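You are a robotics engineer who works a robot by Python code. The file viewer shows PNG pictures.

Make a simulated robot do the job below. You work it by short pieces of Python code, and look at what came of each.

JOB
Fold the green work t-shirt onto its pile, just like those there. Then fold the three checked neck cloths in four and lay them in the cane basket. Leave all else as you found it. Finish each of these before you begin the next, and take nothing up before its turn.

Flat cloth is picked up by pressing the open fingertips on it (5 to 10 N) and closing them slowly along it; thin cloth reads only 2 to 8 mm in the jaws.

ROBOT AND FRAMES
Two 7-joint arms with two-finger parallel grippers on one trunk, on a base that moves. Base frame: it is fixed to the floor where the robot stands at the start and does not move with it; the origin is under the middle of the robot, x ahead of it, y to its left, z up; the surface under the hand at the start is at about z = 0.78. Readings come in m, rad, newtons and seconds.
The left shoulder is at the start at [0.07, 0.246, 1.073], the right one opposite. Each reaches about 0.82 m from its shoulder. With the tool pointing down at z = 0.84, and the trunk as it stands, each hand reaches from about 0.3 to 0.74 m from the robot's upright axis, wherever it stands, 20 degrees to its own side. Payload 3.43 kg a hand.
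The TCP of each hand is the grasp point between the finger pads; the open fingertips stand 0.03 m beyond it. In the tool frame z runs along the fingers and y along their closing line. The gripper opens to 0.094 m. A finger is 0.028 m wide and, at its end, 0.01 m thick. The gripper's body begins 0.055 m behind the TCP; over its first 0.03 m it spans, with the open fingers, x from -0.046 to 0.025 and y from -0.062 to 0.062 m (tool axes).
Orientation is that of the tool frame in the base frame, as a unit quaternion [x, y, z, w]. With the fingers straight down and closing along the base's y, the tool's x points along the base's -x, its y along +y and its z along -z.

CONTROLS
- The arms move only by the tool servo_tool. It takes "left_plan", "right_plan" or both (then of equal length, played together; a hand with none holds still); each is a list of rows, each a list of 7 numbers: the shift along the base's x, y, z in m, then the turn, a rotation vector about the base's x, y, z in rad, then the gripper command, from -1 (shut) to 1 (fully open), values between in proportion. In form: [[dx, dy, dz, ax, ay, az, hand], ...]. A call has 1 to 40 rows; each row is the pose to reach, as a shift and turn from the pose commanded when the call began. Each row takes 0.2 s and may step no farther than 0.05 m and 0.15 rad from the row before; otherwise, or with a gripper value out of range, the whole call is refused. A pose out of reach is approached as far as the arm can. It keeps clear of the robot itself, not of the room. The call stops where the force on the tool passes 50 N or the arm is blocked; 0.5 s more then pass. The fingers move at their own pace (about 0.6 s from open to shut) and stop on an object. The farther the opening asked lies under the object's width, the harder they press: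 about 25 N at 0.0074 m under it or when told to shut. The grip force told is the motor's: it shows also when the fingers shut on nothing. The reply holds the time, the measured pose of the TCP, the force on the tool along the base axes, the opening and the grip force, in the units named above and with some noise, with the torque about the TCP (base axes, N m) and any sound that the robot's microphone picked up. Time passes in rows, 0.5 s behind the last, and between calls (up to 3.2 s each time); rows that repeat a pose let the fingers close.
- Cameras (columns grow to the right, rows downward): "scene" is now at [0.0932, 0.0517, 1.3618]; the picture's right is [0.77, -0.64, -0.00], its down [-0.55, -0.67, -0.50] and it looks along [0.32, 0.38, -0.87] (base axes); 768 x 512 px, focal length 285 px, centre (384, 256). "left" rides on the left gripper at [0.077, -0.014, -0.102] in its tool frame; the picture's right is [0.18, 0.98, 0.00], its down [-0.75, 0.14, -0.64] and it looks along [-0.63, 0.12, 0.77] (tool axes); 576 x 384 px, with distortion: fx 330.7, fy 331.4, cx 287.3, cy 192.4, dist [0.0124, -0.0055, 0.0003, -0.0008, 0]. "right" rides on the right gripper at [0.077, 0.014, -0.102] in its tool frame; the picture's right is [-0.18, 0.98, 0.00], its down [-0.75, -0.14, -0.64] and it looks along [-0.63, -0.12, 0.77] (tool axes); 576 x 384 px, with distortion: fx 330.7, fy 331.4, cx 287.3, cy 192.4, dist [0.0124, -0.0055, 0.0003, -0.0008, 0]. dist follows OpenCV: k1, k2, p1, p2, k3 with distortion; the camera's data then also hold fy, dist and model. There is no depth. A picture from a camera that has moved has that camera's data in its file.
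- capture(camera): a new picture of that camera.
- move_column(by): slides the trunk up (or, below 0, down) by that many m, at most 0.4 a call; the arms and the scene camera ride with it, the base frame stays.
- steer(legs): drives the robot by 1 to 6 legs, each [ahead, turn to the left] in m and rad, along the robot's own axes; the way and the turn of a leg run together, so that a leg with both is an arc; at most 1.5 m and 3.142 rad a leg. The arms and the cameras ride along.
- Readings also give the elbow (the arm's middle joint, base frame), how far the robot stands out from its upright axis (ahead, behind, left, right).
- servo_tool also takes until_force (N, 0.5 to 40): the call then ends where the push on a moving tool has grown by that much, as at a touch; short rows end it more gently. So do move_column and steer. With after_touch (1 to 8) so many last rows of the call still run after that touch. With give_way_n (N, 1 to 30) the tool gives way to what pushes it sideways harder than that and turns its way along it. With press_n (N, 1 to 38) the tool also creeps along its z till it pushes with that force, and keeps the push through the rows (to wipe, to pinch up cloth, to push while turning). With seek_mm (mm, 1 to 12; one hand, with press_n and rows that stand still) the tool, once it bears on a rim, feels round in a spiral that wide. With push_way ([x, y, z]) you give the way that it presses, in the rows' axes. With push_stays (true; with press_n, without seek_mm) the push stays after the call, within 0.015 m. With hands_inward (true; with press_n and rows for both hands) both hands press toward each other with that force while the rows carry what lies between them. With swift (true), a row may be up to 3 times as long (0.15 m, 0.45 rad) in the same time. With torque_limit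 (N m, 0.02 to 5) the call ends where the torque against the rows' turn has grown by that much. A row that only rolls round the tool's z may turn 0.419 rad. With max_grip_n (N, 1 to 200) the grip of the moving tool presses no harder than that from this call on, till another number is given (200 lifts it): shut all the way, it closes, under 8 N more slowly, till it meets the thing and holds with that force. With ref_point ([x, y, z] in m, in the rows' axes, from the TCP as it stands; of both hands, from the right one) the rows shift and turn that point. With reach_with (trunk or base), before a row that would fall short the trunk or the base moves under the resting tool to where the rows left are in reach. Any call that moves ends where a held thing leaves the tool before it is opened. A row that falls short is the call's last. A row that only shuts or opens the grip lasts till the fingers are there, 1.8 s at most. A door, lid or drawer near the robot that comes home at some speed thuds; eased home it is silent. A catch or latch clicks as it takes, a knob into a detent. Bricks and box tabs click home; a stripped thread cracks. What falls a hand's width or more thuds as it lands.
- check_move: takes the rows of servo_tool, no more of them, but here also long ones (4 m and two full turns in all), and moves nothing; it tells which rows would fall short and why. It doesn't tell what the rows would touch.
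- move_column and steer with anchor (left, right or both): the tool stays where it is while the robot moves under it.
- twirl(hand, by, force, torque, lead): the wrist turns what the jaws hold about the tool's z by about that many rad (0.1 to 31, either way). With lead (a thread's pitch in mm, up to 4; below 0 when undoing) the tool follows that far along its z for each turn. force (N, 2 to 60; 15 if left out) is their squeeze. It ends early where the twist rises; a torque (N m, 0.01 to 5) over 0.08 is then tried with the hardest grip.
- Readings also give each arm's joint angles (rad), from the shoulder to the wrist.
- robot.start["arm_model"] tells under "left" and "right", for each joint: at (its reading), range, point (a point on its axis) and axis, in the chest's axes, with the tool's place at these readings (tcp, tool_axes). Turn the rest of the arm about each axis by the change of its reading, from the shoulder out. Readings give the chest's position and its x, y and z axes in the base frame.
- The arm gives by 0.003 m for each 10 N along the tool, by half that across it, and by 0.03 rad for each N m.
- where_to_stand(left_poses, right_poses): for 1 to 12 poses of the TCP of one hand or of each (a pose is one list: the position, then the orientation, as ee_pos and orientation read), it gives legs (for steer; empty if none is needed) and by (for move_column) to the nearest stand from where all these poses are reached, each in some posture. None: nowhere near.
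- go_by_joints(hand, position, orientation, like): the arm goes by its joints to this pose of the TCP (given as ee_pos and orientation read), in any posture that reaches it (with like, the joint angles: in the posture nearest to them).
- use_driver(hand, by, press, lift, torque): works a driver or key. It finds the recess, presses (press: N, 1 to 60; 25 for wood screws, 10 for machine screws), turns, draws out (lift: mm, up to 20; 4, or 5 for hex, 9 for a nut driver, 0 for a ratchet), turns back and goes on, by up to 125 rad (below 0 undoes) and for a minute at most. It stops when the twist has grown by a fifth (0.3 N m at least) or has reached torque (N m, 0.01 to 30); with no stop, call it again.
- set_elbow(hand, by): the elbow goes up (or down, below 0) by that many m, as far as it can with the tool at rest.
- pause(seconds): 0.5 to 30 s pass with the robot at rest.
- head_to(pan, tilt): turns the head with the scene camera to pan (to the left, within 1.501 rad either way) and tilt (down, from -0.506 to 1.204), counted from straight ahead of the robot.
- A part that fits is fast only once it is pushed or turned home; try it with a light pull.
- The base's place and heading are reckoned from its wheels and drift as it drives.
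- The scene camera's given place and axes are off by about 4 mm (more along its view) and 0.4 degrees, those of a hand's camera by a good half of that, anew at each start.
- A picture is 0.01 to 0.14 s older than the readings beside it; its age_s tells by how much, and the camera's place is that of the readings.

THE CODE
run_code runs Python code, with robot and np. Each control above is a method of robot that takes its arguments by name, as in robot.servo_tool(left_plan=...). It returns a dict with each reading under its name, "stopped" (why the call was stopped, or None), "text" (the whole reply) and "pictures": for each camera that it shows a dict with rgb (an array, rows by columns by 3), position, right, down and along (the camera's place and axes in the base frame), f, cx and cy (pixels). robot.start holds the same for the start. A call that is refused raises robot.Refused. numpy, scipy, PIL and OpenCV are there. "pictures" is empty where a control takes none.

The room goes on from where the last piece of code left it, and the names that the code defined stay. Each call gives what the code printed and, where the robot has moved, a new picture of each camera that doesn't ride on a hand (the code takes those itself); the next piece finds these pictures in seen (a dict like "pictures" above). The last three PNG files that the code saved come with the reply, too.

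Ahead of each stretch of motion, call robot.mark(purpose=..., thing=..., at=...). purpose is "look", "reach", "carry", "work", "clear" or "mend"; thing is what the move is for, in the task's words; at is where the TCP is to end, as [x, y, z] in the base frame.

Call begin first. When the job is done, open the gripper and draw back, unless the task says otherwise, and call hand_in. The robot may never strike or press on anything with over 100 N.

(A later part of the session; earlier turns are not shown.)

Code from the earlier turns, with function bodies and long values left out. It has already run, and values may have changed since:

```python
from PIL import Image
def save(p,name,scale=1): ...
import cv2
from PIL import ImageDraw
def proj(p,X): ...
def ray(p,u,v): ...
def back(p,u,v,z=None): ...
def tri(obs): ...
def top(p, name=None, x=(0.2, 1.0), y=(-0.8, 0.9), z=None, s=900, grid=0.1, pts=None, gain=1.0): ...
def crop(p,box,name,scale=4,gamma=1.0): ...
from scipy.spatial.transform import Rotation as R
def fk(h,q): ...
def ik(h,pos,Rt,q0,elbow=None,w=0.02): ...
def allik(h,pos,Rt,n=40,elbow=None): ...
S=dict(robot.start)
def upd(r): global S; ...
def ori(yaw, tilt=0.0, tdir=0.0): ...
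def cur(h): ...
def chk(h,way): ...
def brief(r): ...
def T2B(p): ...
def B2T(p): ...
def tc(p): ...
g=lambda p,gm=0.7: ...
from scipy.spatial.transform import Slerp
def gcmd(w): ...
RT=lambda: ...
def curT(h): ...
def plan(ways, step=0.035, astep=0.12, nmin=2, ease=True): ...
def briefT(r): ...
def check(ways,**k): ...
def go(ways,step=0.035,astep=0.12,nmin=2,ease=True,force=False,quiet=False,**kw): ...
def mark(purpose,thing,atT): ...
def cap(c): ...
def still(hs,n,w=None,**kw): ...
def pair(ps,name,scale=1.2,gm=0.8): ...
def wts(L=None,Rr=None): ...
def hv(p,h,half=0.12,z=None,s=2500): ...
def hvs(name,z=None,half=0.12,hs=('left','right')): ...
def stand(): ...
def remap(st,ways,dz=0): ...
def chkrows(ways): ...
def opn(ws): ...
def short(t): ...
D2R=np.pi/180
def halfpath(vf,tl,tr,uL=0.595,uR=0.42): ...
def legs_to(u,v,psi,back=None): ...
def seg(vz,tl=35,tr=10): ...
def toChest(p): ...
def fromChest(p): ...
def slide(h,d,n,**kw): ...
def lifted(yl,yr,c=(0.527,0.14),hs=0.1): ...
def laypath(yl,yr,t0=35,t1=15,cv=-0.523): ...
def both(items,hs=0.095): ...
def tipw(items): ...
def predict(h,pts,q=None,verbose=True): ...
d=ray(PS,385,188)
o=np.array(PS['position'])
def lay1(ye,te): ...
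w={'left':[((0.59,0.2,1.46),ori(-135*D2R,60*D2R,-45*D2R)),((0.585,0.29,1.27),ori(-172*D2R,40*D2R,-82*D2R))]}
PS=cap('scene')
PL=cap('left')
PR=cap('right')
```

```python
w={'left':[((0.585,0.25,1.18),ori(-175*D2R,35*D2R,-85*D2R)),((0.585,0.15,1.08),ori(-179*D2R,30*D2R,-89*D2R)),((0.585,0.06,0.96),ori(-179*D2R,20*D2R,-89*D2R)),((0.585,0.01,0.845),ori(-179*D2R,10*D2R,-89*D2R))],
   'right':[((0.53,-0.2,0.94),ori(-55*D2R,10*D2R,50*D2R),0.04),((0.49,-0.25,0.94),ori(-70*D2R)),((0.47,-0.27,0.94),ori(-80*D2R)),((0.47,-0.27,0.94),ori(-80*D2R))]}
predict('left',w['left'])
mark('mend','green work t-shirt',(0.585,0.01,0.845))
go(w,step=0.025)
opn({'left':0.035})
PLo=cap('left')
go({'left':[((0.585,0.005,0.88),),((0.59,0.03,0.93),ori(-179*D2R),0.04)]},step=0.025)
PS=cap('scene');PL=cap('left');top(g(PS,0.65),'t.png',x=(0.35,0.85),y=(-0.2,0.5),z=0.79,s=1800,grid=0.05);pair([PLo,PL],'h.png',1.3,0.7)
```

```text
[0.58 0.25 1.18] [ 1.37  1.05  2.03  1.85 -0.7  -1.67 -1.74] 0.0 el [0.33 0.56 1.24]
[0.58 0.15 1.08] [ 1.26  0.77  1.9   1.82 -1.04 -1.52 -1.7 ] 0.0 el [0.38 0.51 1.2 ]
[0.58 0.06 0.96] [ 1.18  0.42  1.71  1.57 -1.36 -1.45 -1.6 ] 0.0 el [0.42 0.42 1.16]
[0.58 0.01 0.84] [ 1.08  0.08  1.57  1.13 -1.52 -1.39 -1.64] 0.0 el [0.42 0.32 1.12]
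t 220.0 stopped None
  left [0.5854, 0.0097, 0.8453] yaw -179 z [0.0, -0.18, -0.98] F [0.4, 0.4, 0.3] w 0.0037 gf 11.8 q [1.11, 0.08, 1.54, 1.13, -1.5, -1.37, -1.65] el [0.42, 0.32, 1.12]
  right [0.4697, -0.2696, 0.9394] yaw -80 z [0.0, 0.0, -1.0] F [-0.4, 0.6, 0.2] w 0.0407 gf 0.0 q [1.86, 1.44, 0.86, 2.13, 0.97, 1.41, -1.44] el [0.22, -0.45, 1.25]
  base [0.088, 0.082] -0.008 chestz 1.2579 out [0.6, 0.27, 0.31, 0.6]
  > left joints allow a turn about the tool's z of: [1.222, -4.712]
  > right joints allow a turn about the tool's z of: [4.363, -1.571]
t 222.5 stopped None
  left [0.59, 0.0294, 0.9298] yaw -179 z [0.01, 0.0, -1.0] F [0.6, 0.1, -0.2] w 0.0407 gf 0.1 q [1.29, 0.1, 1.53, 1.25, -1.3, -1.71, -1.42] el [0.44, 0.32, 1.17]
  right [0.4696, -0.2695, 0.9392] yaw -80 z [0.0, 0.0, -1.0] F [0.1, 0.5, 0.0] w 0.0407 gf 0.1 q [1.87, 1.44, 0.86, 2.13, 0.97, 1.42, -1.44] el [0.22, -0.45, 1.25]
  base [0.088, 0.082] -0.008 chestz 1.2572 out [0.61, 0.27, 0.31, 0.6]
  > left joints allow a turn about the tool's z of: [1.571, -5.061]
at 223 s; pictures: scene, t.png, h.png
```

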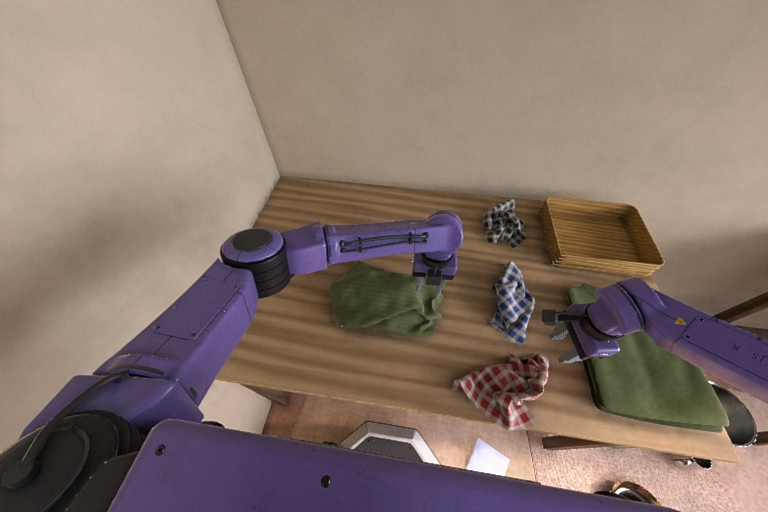

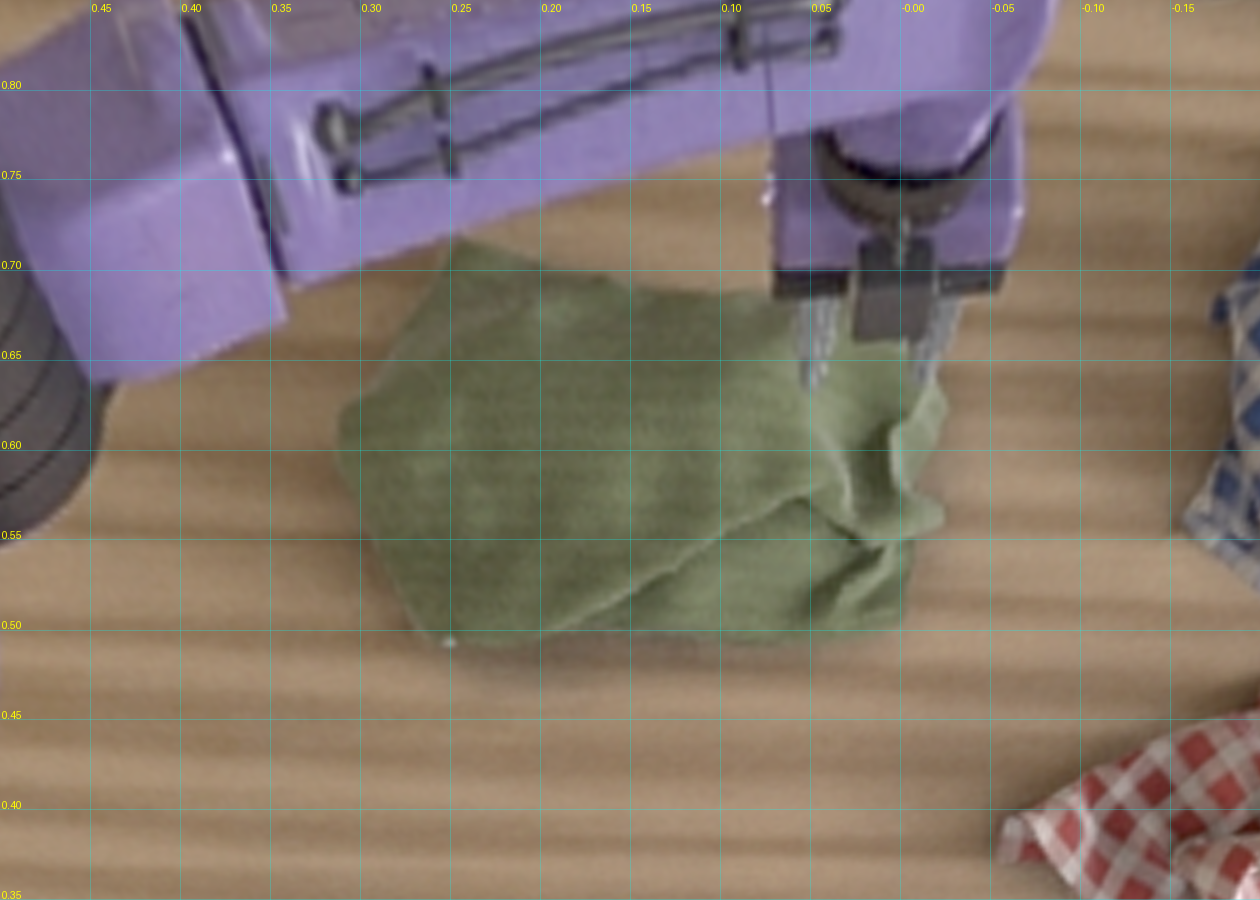

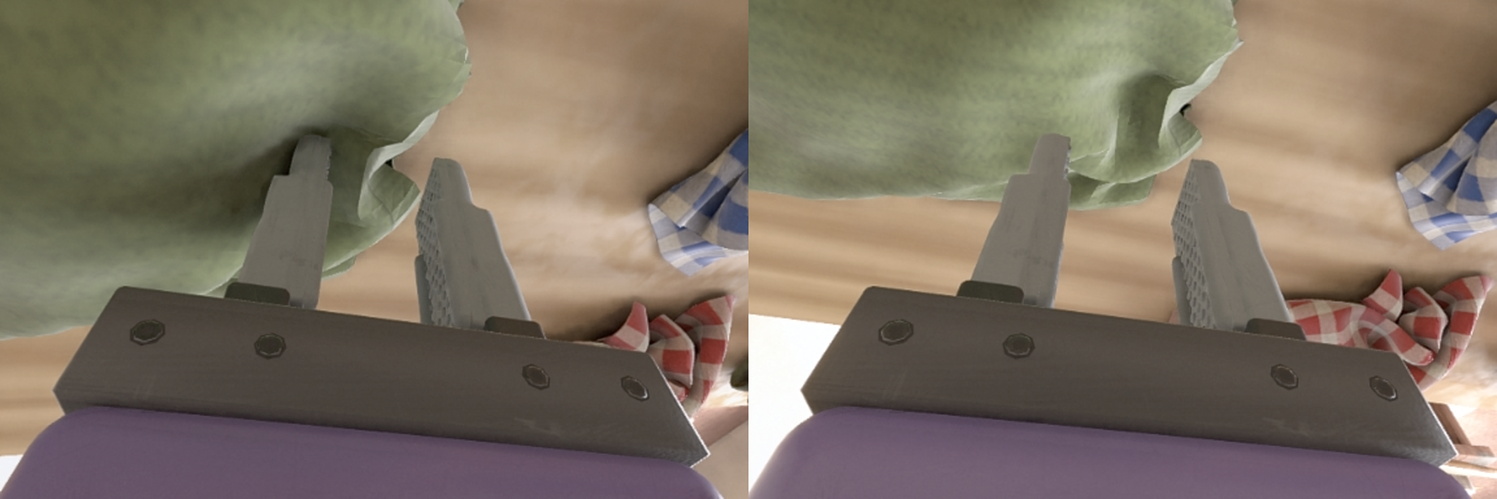

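```python
print(tri([(PLo,371/1.3,150/1.3),(PL,(1170-748.8)/1.3,91/1.3)]))
print(tri([(PLo,437/1.3,113/1.3),(PL,(1226-748.8)/1.3,52/1.3)]))
print(tri([(PLo,358/1.3,218/1.3),(PL,(1160-748.8)/1.3,140/1.3)]))
print(tri([(PLo,420/1.3,190/1.3),(PL,(1202-748.8)/1.3,138/1.3)]))
crop(PLo,(180,0,400,240),'a.png',4.5,0.7);crop(PL,(180,0,400,200),'b.png',4.5,0.7);crop(PS,(320,250,460,350),'c.png',8,0.6)
```

```text
(array([0.59452546, 0.00743842, 0.81266955]), [0.0004265598505230216, 0.0004265598505230346])
(array([ 0.61983827, -0.00623139,  0.83182645]), [0.003577727099696529, 0.003577727099696434])
(array([0.5705522 , 0.00772691, 0.8192785 ]), [0.0013011918053664178, 0.0013011918053664356])
(array([ 0.56362104, -0.02479643,  0.78723777]), [0.0008766823335905268, 0.0008766823335906258])
at 223 s; pictures: a.png, b.png, c.png
```

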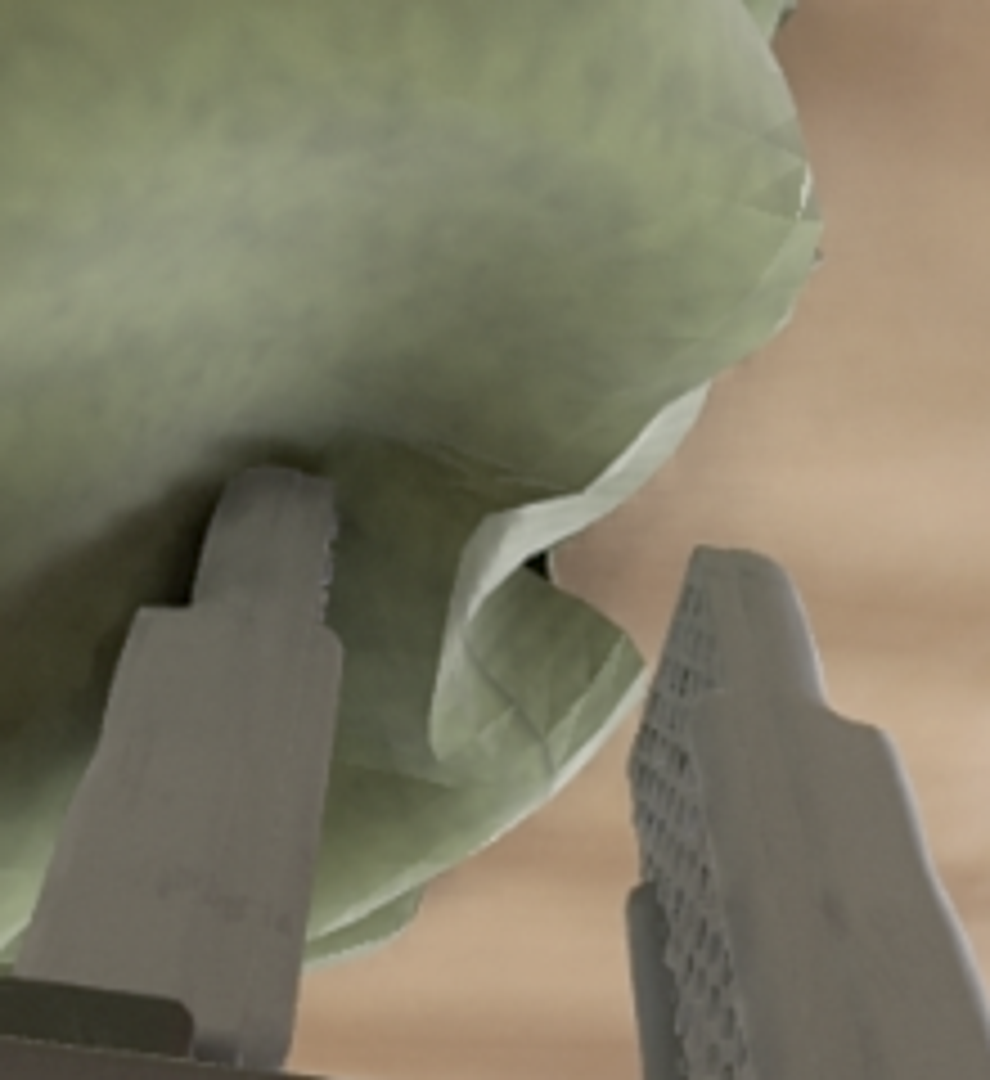

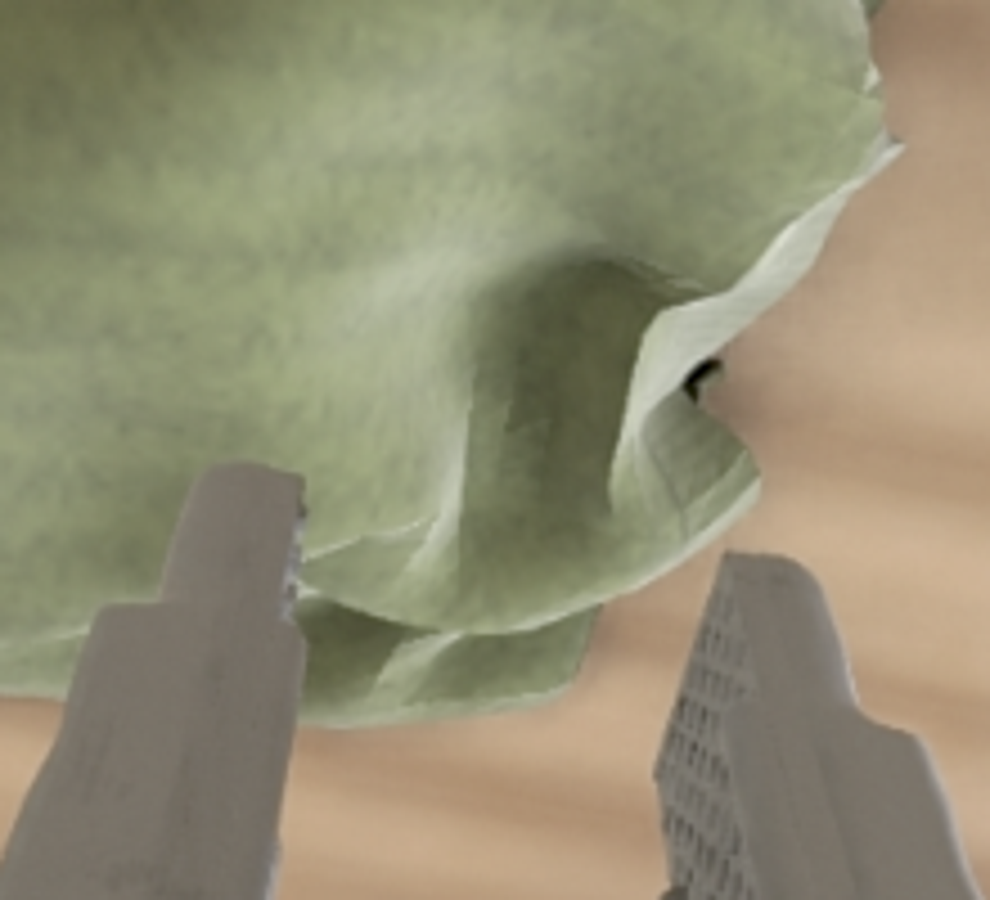

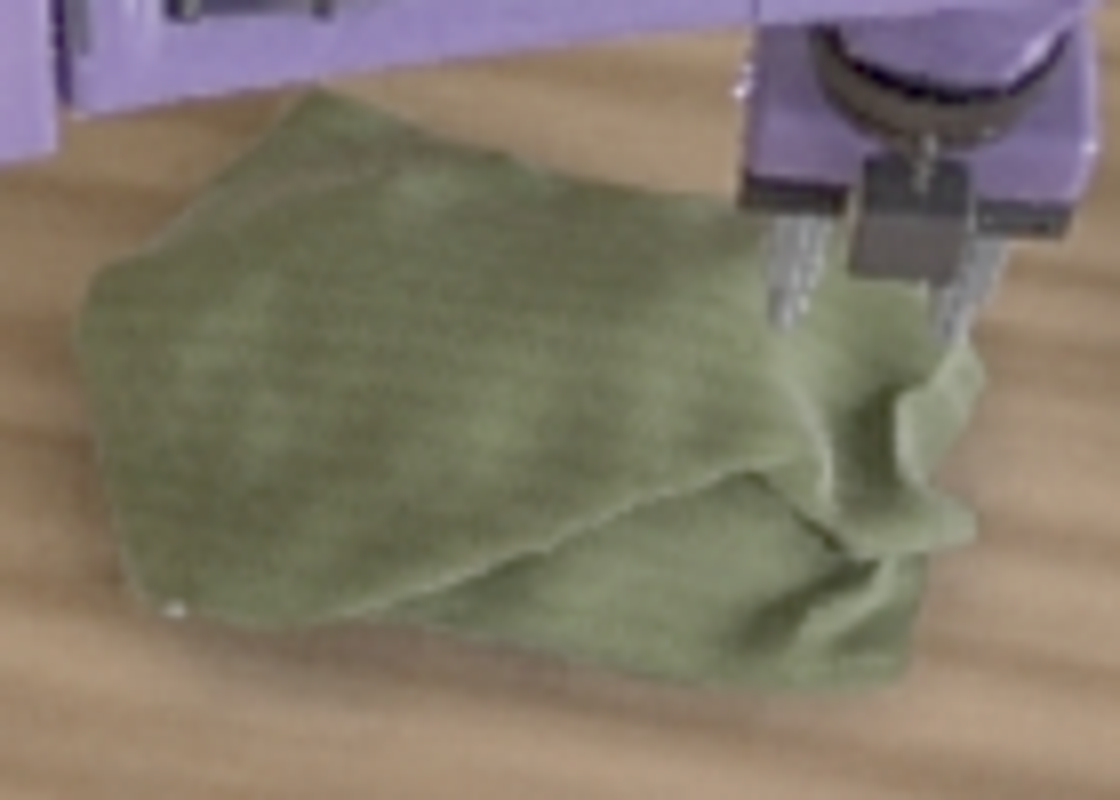

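```python
def handmask(p):
    # gripper pixels in a hand picture: everything below the body's edge, and grey fingers
    a=p['rgb'].astype(float);m=np.ones(a.shape[:2],np.uint8)
    if a.shape[1]==576:
        m[235:]=0
        hsv=cv2.cvtColor(p['rgb'],cv2.COLOR_RGB2HSV)
        grey=(hsv[...,1]<40).astype(np.uint8);grey[:85]=0
        grey=cv2.morphologyEx(grey,cv2.MORPH_OPEN,np.ones((9,9),np.uint8))
        m[cv2.dilate(grey,np.ones((7,7),np.uint8))>0]=0
    return m
def sweep(ps,x,y,zs,s=1000,win=11,name=None):
    best=None;C=[]
    ms=[dict(p,rgb=np.repeat((handmask(p)*255)[...,None],3,2)) for p in ps]
    for z in zs:
        ims=[];vs=[]
        for p,m in zip(ps,ms):
            im=top(p,None,x,y,z,s*2,grid=0).astype(np.float32).mean(2);im=cv2.resize(im,None,fx=.5,fy=.5,interpolation=cv2.INTER_AREA)
            v=cv2.resize(top(m,None,x,y,z,s*2,grid=0)[...,0],im.shape[::-1])>200
            im=im-cv2.GaussianBlur(im,(0,0),4);ims.append(im);vs.append(cv2.erode(v.astype(np.uint8),np.ones((win,win),np.uint8))>0)
        tot=0;n=0
        f=lambda a:cv2.GaussianBlur(a,(0,0),win/3)
        for i in range(len(ps)):
            for j in range(i):
                c=f(ims[i]*ims[j])/np.sqrt(f(ims[i]**2)*f(ims[j]**2)+1e-3);v=vs[i]&vs[j]
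                tot=tot+c*v;n=n+v
        C.append(np.where(n>0,tot/np.maximum(n,1),-1))
    C=np.array(C);k=C.argmax(0);Z=np.array(zs)[k];Q=C.max(0)
    if name:
        col=cv2.applyColorMap((np.clip((Z-zs[0])/(zs[-1]-zs[0]),0,1)*255).astype(np.uint8),cv2.COLORMAP_JET)[...,::-1].copy();col[Q<0.4]=0
        I=Image.fromarray(col).resize((col.shape[1]*4,col.shape[0]*4),Image.NEAREST);D=ImageDraw.Draw(I)
        for gx in np.arange(np.ceil(x[0]/.02)*.02,x[1],.02):
            for gy in np.arange(np.ceil(y[0]/.02)*.02,y[1],.02):
                r=int((x[1]-gx)*s);c=int((y[1]-gy)*s)
                if 0<=r<Z.shape[0] and 0<=c<Z.shape[1] and Q[r,c]>0.4:D.text((c*4-10,r*4-5),'%d'%round((Z[r,c]-0.78)*1000),fill=(255,255,255))
            D.text((2,(x[1]-gx)*s*4-5),'%.2f'%gx,fill=(255,255,0))
        for gy in np.arange(np.ceil(y[0]/.02)*.02,y[1],.02):D.text(((y[1]-gy)*s*4-10,2),'%.2f'%gy,fill=(255,255,0))
        I.save(name)
    return Z,Q
Z,Q=sweep([PLo,PL],(0.52,0.71),(-0.05,0.17),np.arange(0.78,0.865,0.002),name='z.png')
```

```text
at 223 s; pictures: z.png
```

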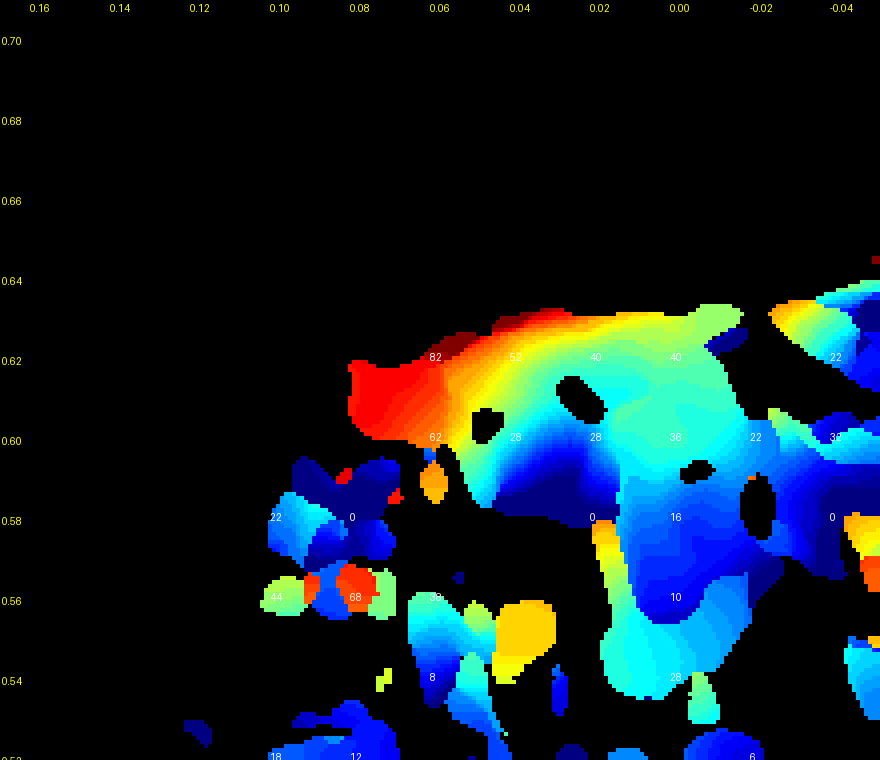

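```python
def ikelbow(h,p,o,el,q=None):
    q=np.array(S[h+'_joint angles']) if q is None else q
    Rm=(R.from_rotvec([0,0,-stand()[2]])*o).as_matrix()
    q,e,ea,P=ik(h,toChest(p),Rm,q,toChest(el));q,e,ea,P=ik(h,toChest(p),Rm,q)
    print('start',q.round(2),round(e,3),fromChest(P[3]).round(2));return q
def dense(w,n=3):
    out=[]
    for a,b in zip(w[:-1],w[1:]):
        sl=Slerp([0,1],R.concatenate([a[1],b[1]]))
        for k in range(1,n+1):out.append((np.array(a[0])+(np.array(b[0])-a[0])*k/n,sl(k/n)))
    return out
def track(h,w,q=None,n=4):
    for a,b in zip(w[:-1],w[1:]):
        d=dense([a,b],n);q=predict(h,d[:-1],q,False);q=predict(h,d[-1:],q)
    return q
Y=-179*D2R
W=[((0.63,0.01,0.83),ori(Y)),((0.61,0.02,1.15),ori(Y,10*D2R,0)),((0.60,-0.06,1.47),ori(Y,40*D2R,-10*D2R)),((0.6,0.15,1.27),ori(Y,25*D2R,10*D2R)),((0.6,0.35,1.07),ori(Y+0.1,15*D2R,40*D2R)),((0.6,0.52,0.86),ori(Y+0.2,12*D2R,70*D2R))]
track('left',[curT('left')]+W)
q=ikelbow('left',*curT('left'),(0.4,0.2,1.5))
track('left',[curT('left')]+W,q);
```

```text
[0.63 0.01 0.83] [ 1.13 -0.22  1.52  0.59 -1.43 -1.47 -1.82] 0.0 el [0.41 0.23 1.14]
[0.61 0.02 1.15] [ 1.72  0.11  1.63  1.35 -0.96 -1.98 -1.23] 0.0 el [0.45 0.33 1.3 ]
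[ 0.6  -0.06  1.47] [ 2.28 -0.28  1.85  0.72 -1.02 -2.06 -1.39] 0.0 el [0.36 0.22 1.44]
[0.6  0.15 1.27] [ 1.99  0.51  1.63  1.74 -0.88 -2.1  -1.19] 0.0 el [0.4  0.44 1.37]
[0.6  0.35 1.07] [ 1.62  1.05  1.51  1.94 -1.21 -1.89 -1.51] 0.0 el [0.33 0.56 1.26]
[0.6  0.52 0.86] [ 1.24  1.12  1.4   1.49 -1.55 -1.32 -2.04] 0.0 el [0.3  0.57 1.2 ]
start [ 2.   -0.38  0.46  1.26 -0.16 -0.89 -2.06] 0.0 [0.41 0.21 1.34]
[0.63 0.01 0.83] [ 1.42 -0.38  0.58  0.59 -0.48 -1.14 -2.01] 0.0 el [0.41 0.2  1.19]
[0.61 0.02 1.15] [ 2.35 -0.12  0.83  1.35 -0.33 -1.27 -1.77] 0.0 el [0.38 0.27 1.44]
[ 0.6  -0.06  1.47] [ 2.67 -0.33  1.    0.72 -0.23 -1.64 -1.71] 0.0 el [0.29 0.21 1.48]
[0.6  0.15 1.27] [ 2.75  0.22  0.76  1.74 -0.51 -1.26 -1.78] 0.0 el [0.29 0.37 1.51]
[0.6  0.35 1.07] [ 2.53  0.52  0.34  1.94 -0.91 -0.99 -1.91] 0.0 el [0.33 0.46 1.45]
[0.6  0.52 0.86] [ 1.94  0.71  0.26  1.49 -1.11 -0.72 -2.2 ] 0.0 el [0.38 0.51 1.31]
at 223 s; pictures: none, as the robot has not moved
```

```python
mark('mend','green work t-shirt',(0.626,0.003,0.83))
go({'left':[((0.626,0.003,0.885),ori(Y),0.056),((0.626,0.003,0.829),)]},step=0.022,quiet=True)
PLo=cap('left')
still(['left'],2,w=0.0,max_grip_n=12)
PL=cap('left');pair([PLo,PL],'h.png',1.3,0.7)
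```

```text
t 229.0 stopped None
  left [0.626, 0.003, 0.8291] yaw -179 z [0.0, -0.0, -1.0] F [0.4, 0.5, 0.6] w 0.0048 gf 20.9 q [1.13, -0.25, 1.5, 0.56, -1.42, -1.46, -1.83] el [0.4, 0.23, 1.13]
  right [0.4695, -0.2695, 0.9392] yaw -80 z [0.0, 0.0, -1.0] F [-0.1, 0.7, 0.4] w 0.0407 gf 0.1 q [1.86, 1.44, 0.86, 2.13, 0.97, 1.41, -1.44] el [0.22, -0.45, 1.25]
  base [0.088, 0.082] -0.008 chestz 1.258 out [0.64, 0.27, 0.31, 0.6]
  > left joints allow a turn about the tool's z of: [1.047, -4.887]
at 229 s; pictures: scene, h.png
```

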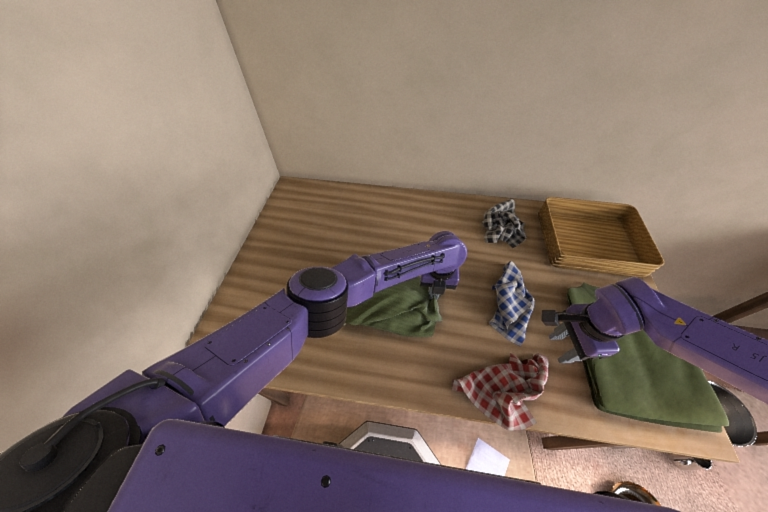

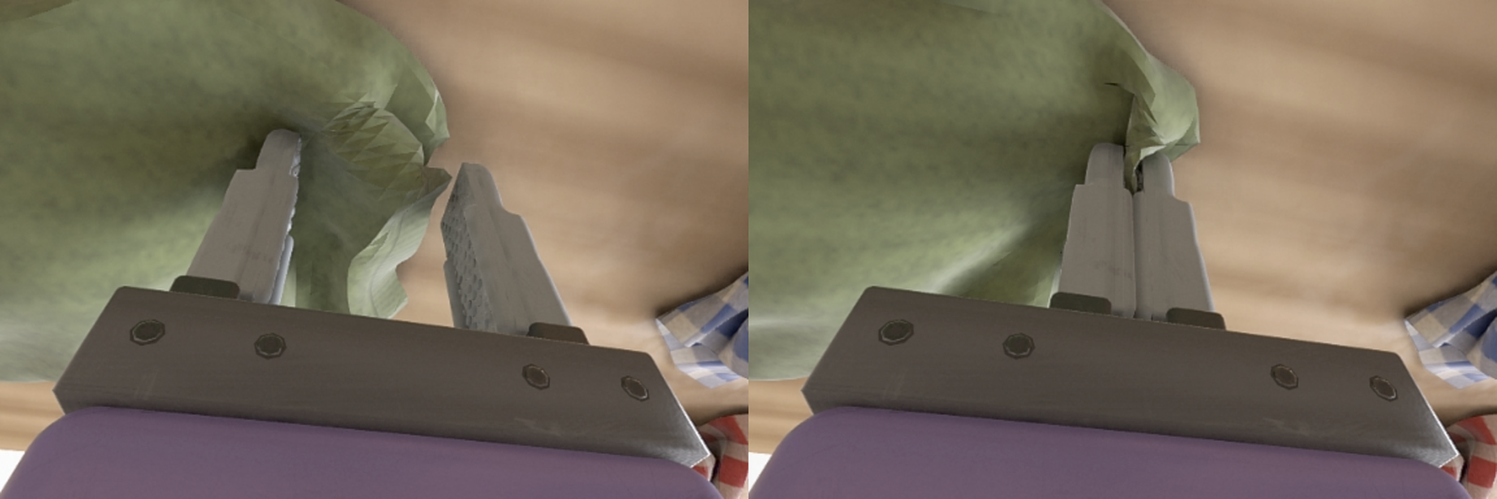

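```python
mark('mend','green work t-shirt',(0.60,0.2,1.15))
go({'left':[((0.62,0.03,0.93),),((0.605,0.13,1.07),ori(Y,8*D2R,0)),((0.60,0.22,1.15),ori(Y,12*D2R,0))]},step=0.03)
PS=cap('scene');crop(PS,(250,130,490,370),'c.png',4.5,0.6)
```

```text
t 233.5 stopped None
  left [0.6002, 0.2203, 1.1498] yaw -179 z [0.2, 0.0, -0.98] F [0.1, -1.0, -2.1] w 0.0052 gf 13.0 q [1.66, 0.76, 1.69, 1.85, -0.98, -2.0, -1.36] el [0.39, 0.5, 1.27]
  right [0.4698, -0.2696, 0.9394] yaw -80 z [0.0, 0.0, -1.0] F [0.2, 0.6, 0.4] w 0.0407 gf 0.0 q [1.87, 1.44, 0.86, 2.13, 0.97, 1.42, -1.44] el [0.22, -0.45, 1.25]
  base [0.088, 0.082] -0.008 chestz 1.2575 out [0.59, 0.27, 0.49, 0.6]
  > left joints allow a turn about the tool's z of: [2.094, -5.76]
at 234 s; pictures: scene, c.png
```

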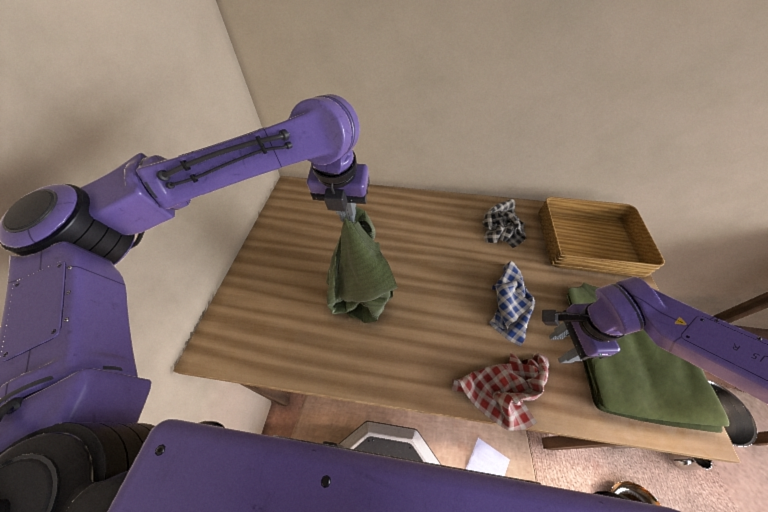

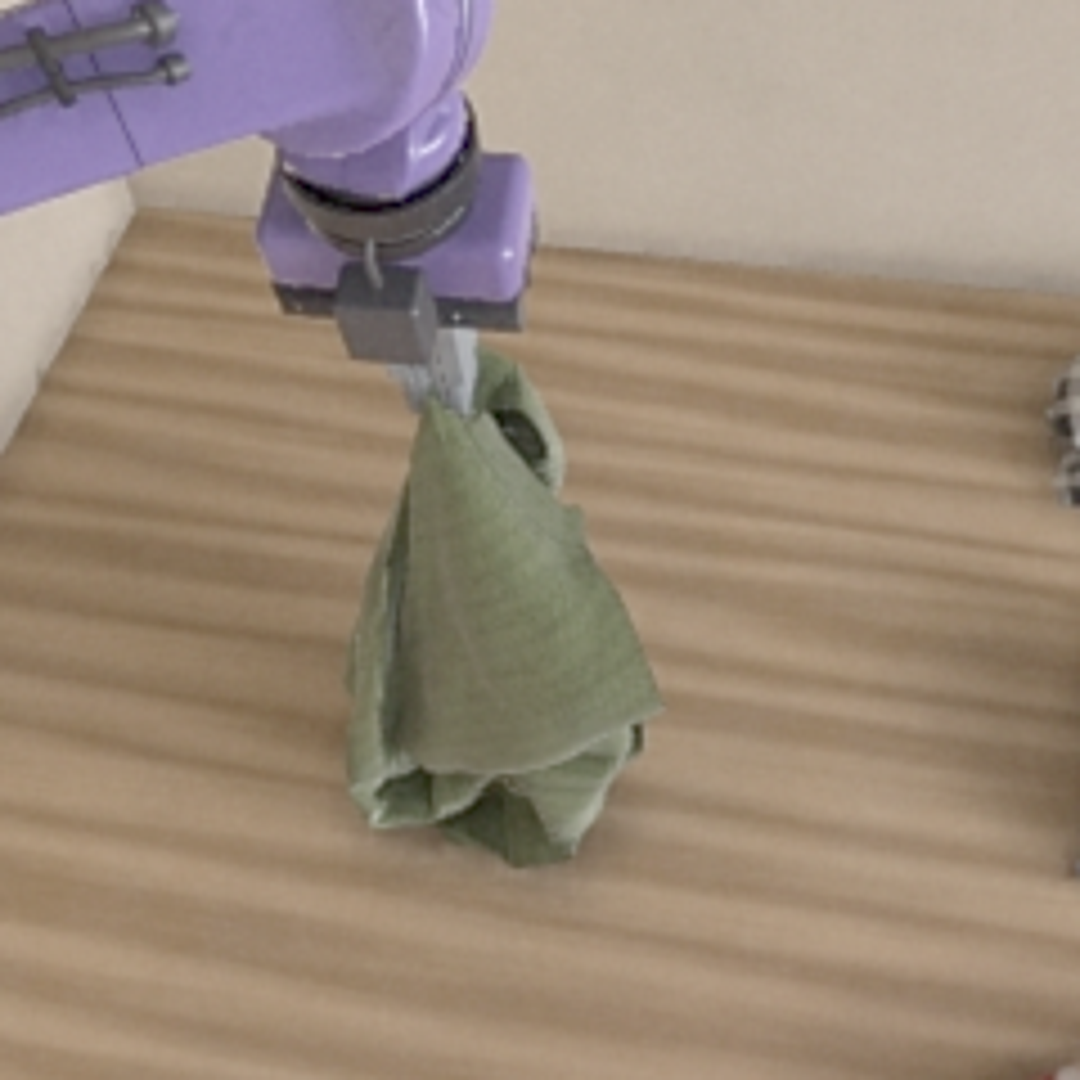

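```python
oH=ori(-90*D2R,78*D2R,90*D2R)
w={'right':[((0.5,-0.22,1.02),ori(-90*D2R,35*D2R,90*D2R),0.06),((0.55,-0.04,1.12),oH,0.07)]}
print(short(check(w)));track('right',[curT('right')]+w['right'])
mark('mend','green work t-shirt',(0.55,-0.04,1.12))
go(w)
PR=cap('right');PS=cap('scene');pair([PR],'h.png',2.4,0.6)
```

```text
14 rows: every row is in reach
[ 0.5  -0.22  1.02] [ 1.91  1.51  0.98  2.    1.73  1.31 -1.67] 0.0 el [ 0.2  -0.45  1.25]
[ 0.55 -0.04  1.12] [ 1.6   1.17  1.26  1.91  2.77  0.94 -1.99] 0.0 el [ 0.29 -0.42  1.25]
t 237.5 stopped None
  left [0.6002, 0.2202, 1.1497] yaw -179 z [0.2, 0.0, -0.98] F [1.0, -0.5, -2.0] w 0.0052 gf 13.2 q [1.64, 0.76, 1.7, 1.85, -0.98, -2.01, -1.36] el [0.39, 0.5, 1.27]
  right [0.5504, -0.0399, 1.1204] yaw -90 z [-0.0, 0.98, -0.21] F [-2.2, 0.3, 0.4] w 0.0684 gf 0.1 q [1.56, 1.17, 1.31, 1.9, 2.74, 0.94, -1.97] el [0.29, -0.42, 1.24]
  base [0.088, 0.082] -0.008 chestz 1.2582 out [0.59, 0.27, 0.49, 0.57]
  > right joints allow a turn about the tool's z of: [5.061, -1.222]
at 238 s; pictures: scene, h.png
```

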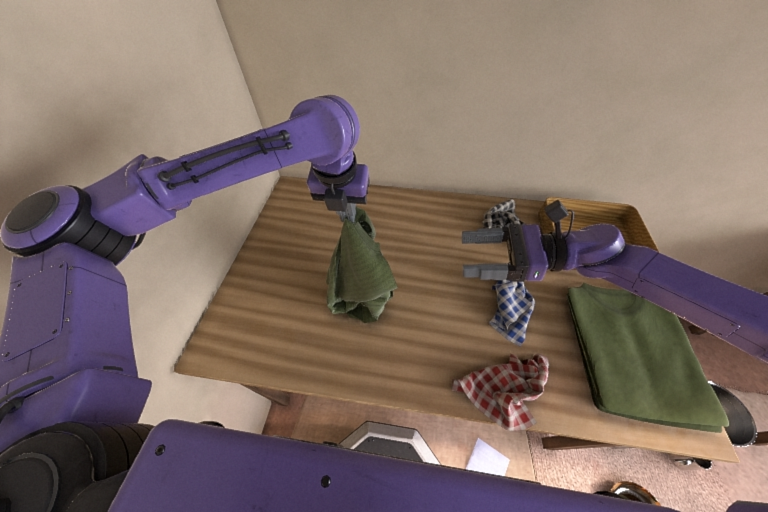

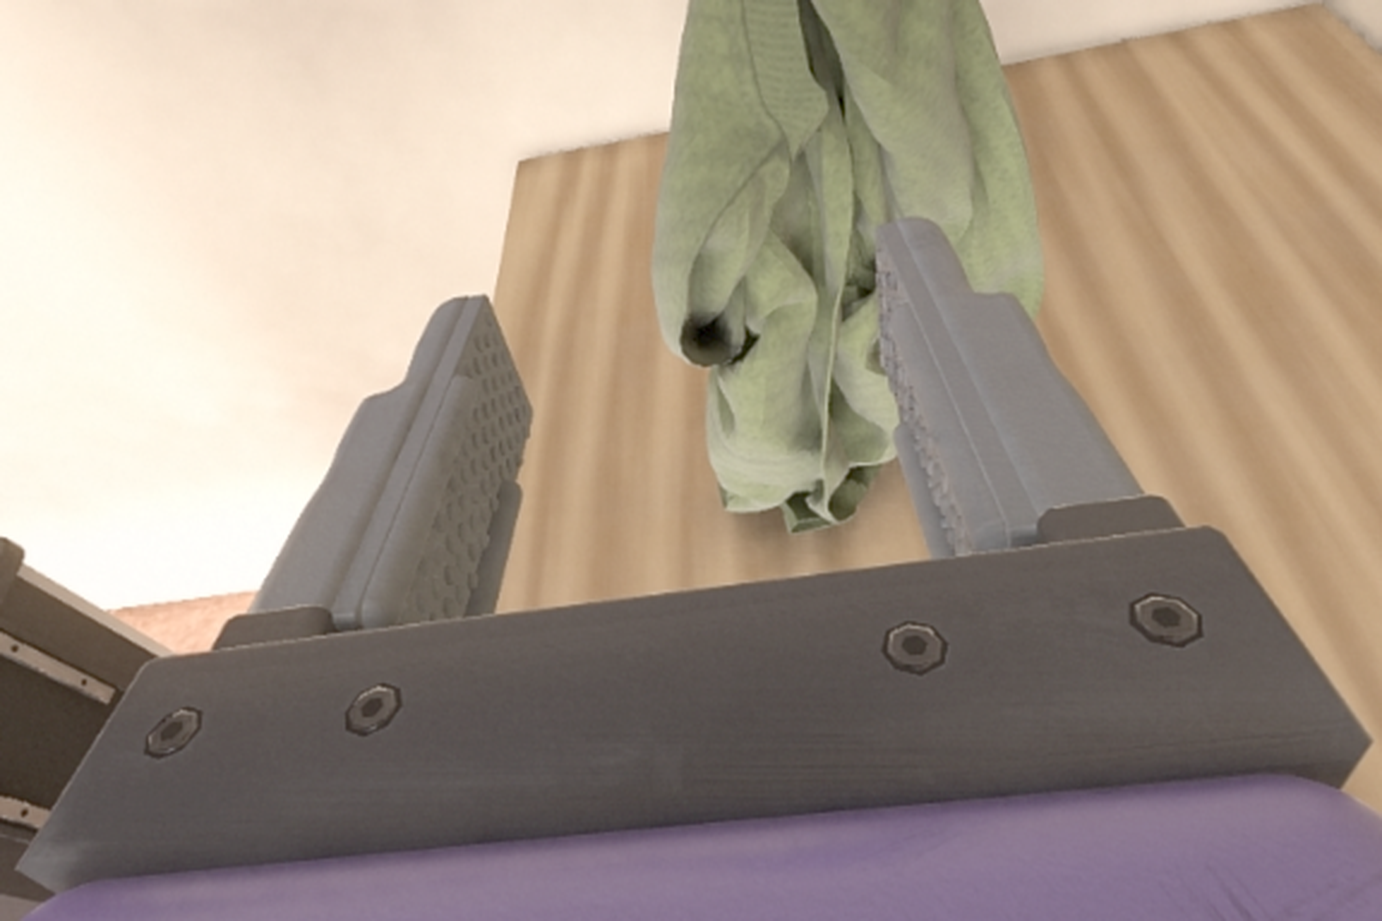

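```python
def zoom(p,box,name,scale=5,lo=2,hi=98):
    a=p['rgb'][box[1]:box[3],box[0]:box[2]].astype(float);l,h=np.percentile(a,[lo,hi]);a=np.clip((a-l)/(h-l),0,1)*255
    im=Image.fromarray(a.astype(np.uint8));im=im.resize((int(im.width*scale),int(im.height*scale)),Image.BICUBIC);D=ImageDraw.Draw(im)
    for x in range((box[0]+19)//20*20,box[2],20):D.text(((x-box[0])*scale,0),str(x),fill=(255,0,0));D.line([((x-box[0])*scale,10),((x-box[0])*scale,16)],fill=(255,0,0))
    for y in range((box[1]+19)//20*20,box[3],20):D.text((0,(y-box[1])*scale),str(y),fill=(255,0,0));D.line([(20,(y-box[1])*scale),(26,(y-box[1])*scale)],fill=(255,0,0))
    im.save(name)
PRa=PR;PSa=PS
zoom(PR,(260,0,450,235),'a.png',5.5);zoom(PS,(315,195,410,330),'b.png',9)
```

```text
at 238 s; pictures: a.png, b.png
```

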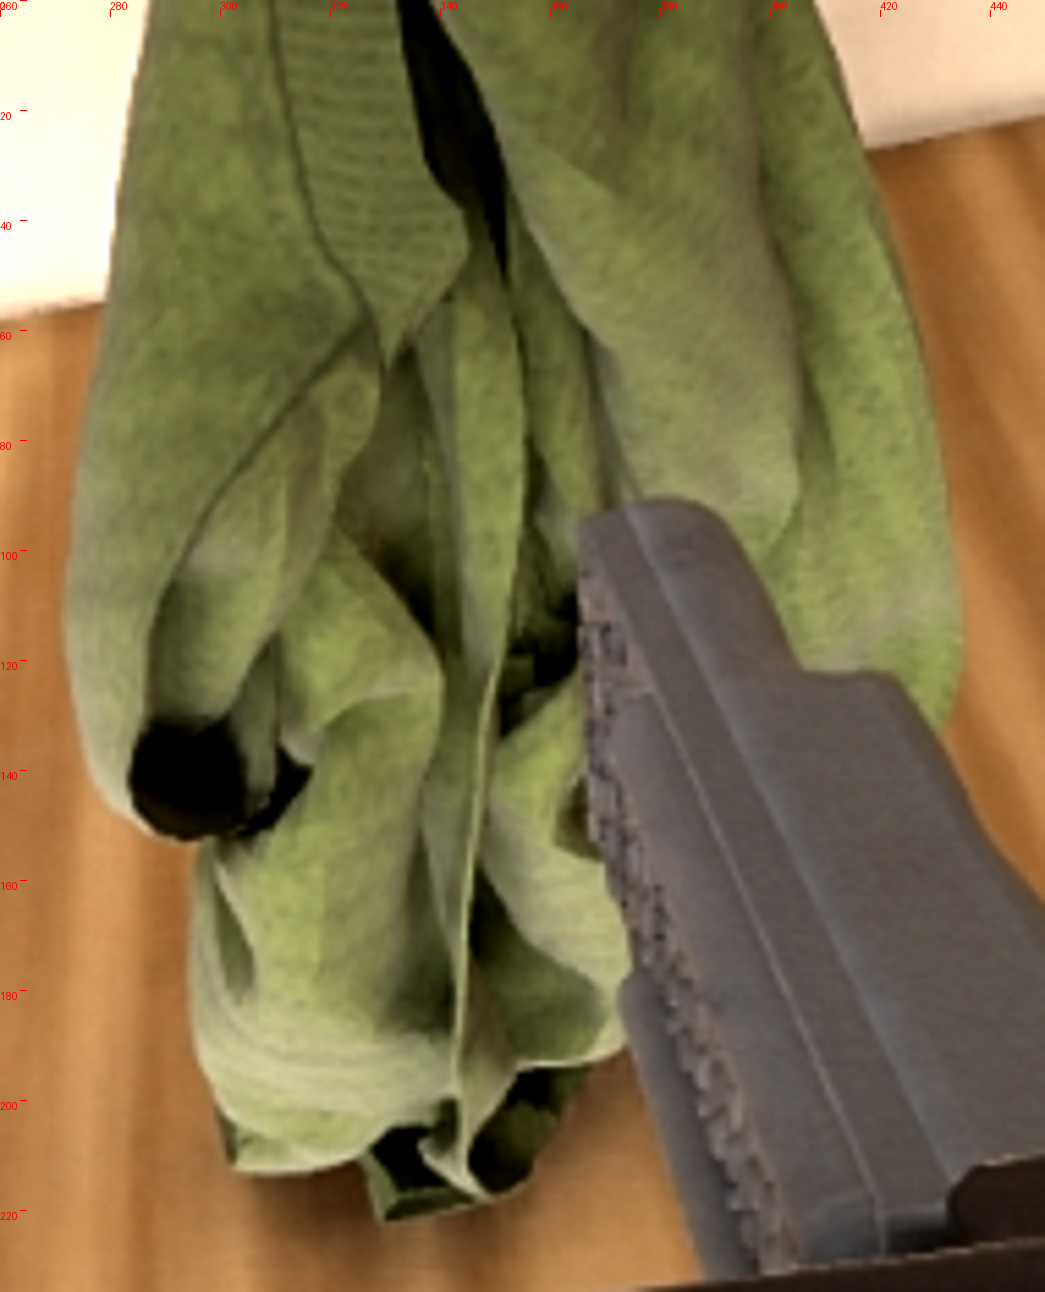

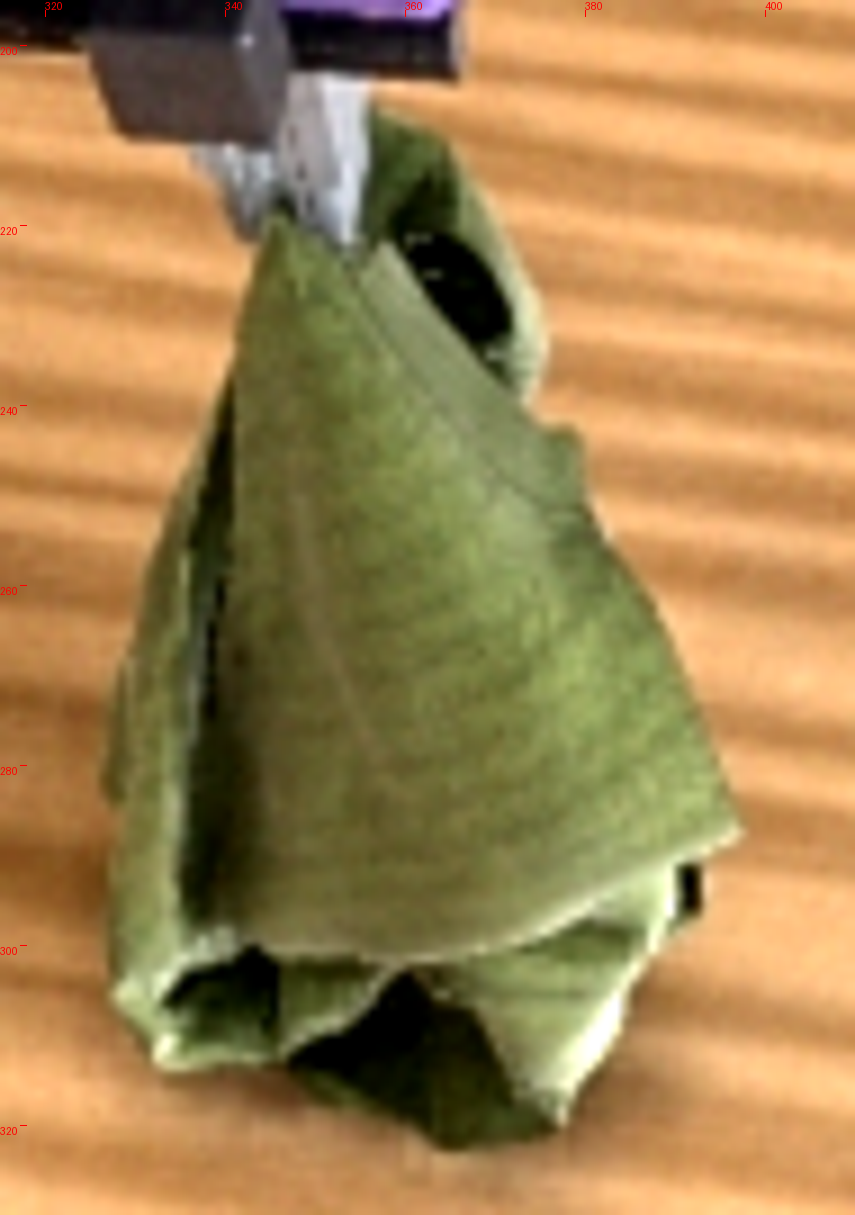

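```python
def atv(p,u_,v_,vv):
    d=ray(p,u_,v_);o=np.array(p['position']);return o+d*(vv-o[1])/d[1]
for px in[(354,70),(348,130),(343,195),(348,217),(295,150),(343,45)]:print(px,[atv(PRa,*px,vv).round(3).tolist() for vv in(0.12,0.16,0.2)])
go({'right':[((0.585,0.04,1.02),oH,0.06)]})
PR=cap('right');PS=cap('scene');zoom(PR,(140,0,480,260),'a.png',4)
```

```text
(354, 70) [[0.601, 0.12, 1.057], [0.606, 0.16, 1.031], [0.612, 0.2, 1.004]]
(348, 130) [[0.593, 0.12, 0.993], [0.598, 0.16, 0.956], [0.602, 0.2, 0.919]]
(343, 195) [[0.583, 0.12, 0.89], [0.586, 0.16, 0.836], [0.589, 0.2, 0.782]]
(348, 217) [[0.587, 0.12, 0.839], [0.591, 0.16, 0.777], [0.594, 0.2, 0.715]]
(295, 150) [[0.539, 0.12, 0.978], [0.534, 0.16, 0.939], [0.53, 0.2, 0.899]]
(343, 45) [[0.593, 0.12, 1.08], [0.597, 0.16, 1.058], [0.602, 0.2, 1.035]]
t 239.5 stopped None
  left [0.6003, 0.2203, 1.1496] yaw -179 z [0.2, 0.0, -0.98] F [1.1, -0.8, -1.6] w 0.0052 gf 13.1 q [1.64, 0.76, 1.7, 1.85, -0.98, -2.01, -1.36] el [0.39, 0.5, 1.27]
  right [0.5848, 0.0408, 1.0195] yaw -90 z [0.0, 0.98, -0.2] F [-2.2, 1.0, 1.3] w 0.0607 gf 0.1 q [1.05, 0.83, 1.68, 1.62, 2.52, 0.86, -1.95] el [0.34, -0.36, 1.15]
  base [0.088, 0.082] -0.008 chestz 1.258 out [0.59, 0.27, 0.49, 0.51]
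  > right joints allow a turn about the tool's z of: [5.061, -1.222]
at 239 s; pictures: scene, a.png
```

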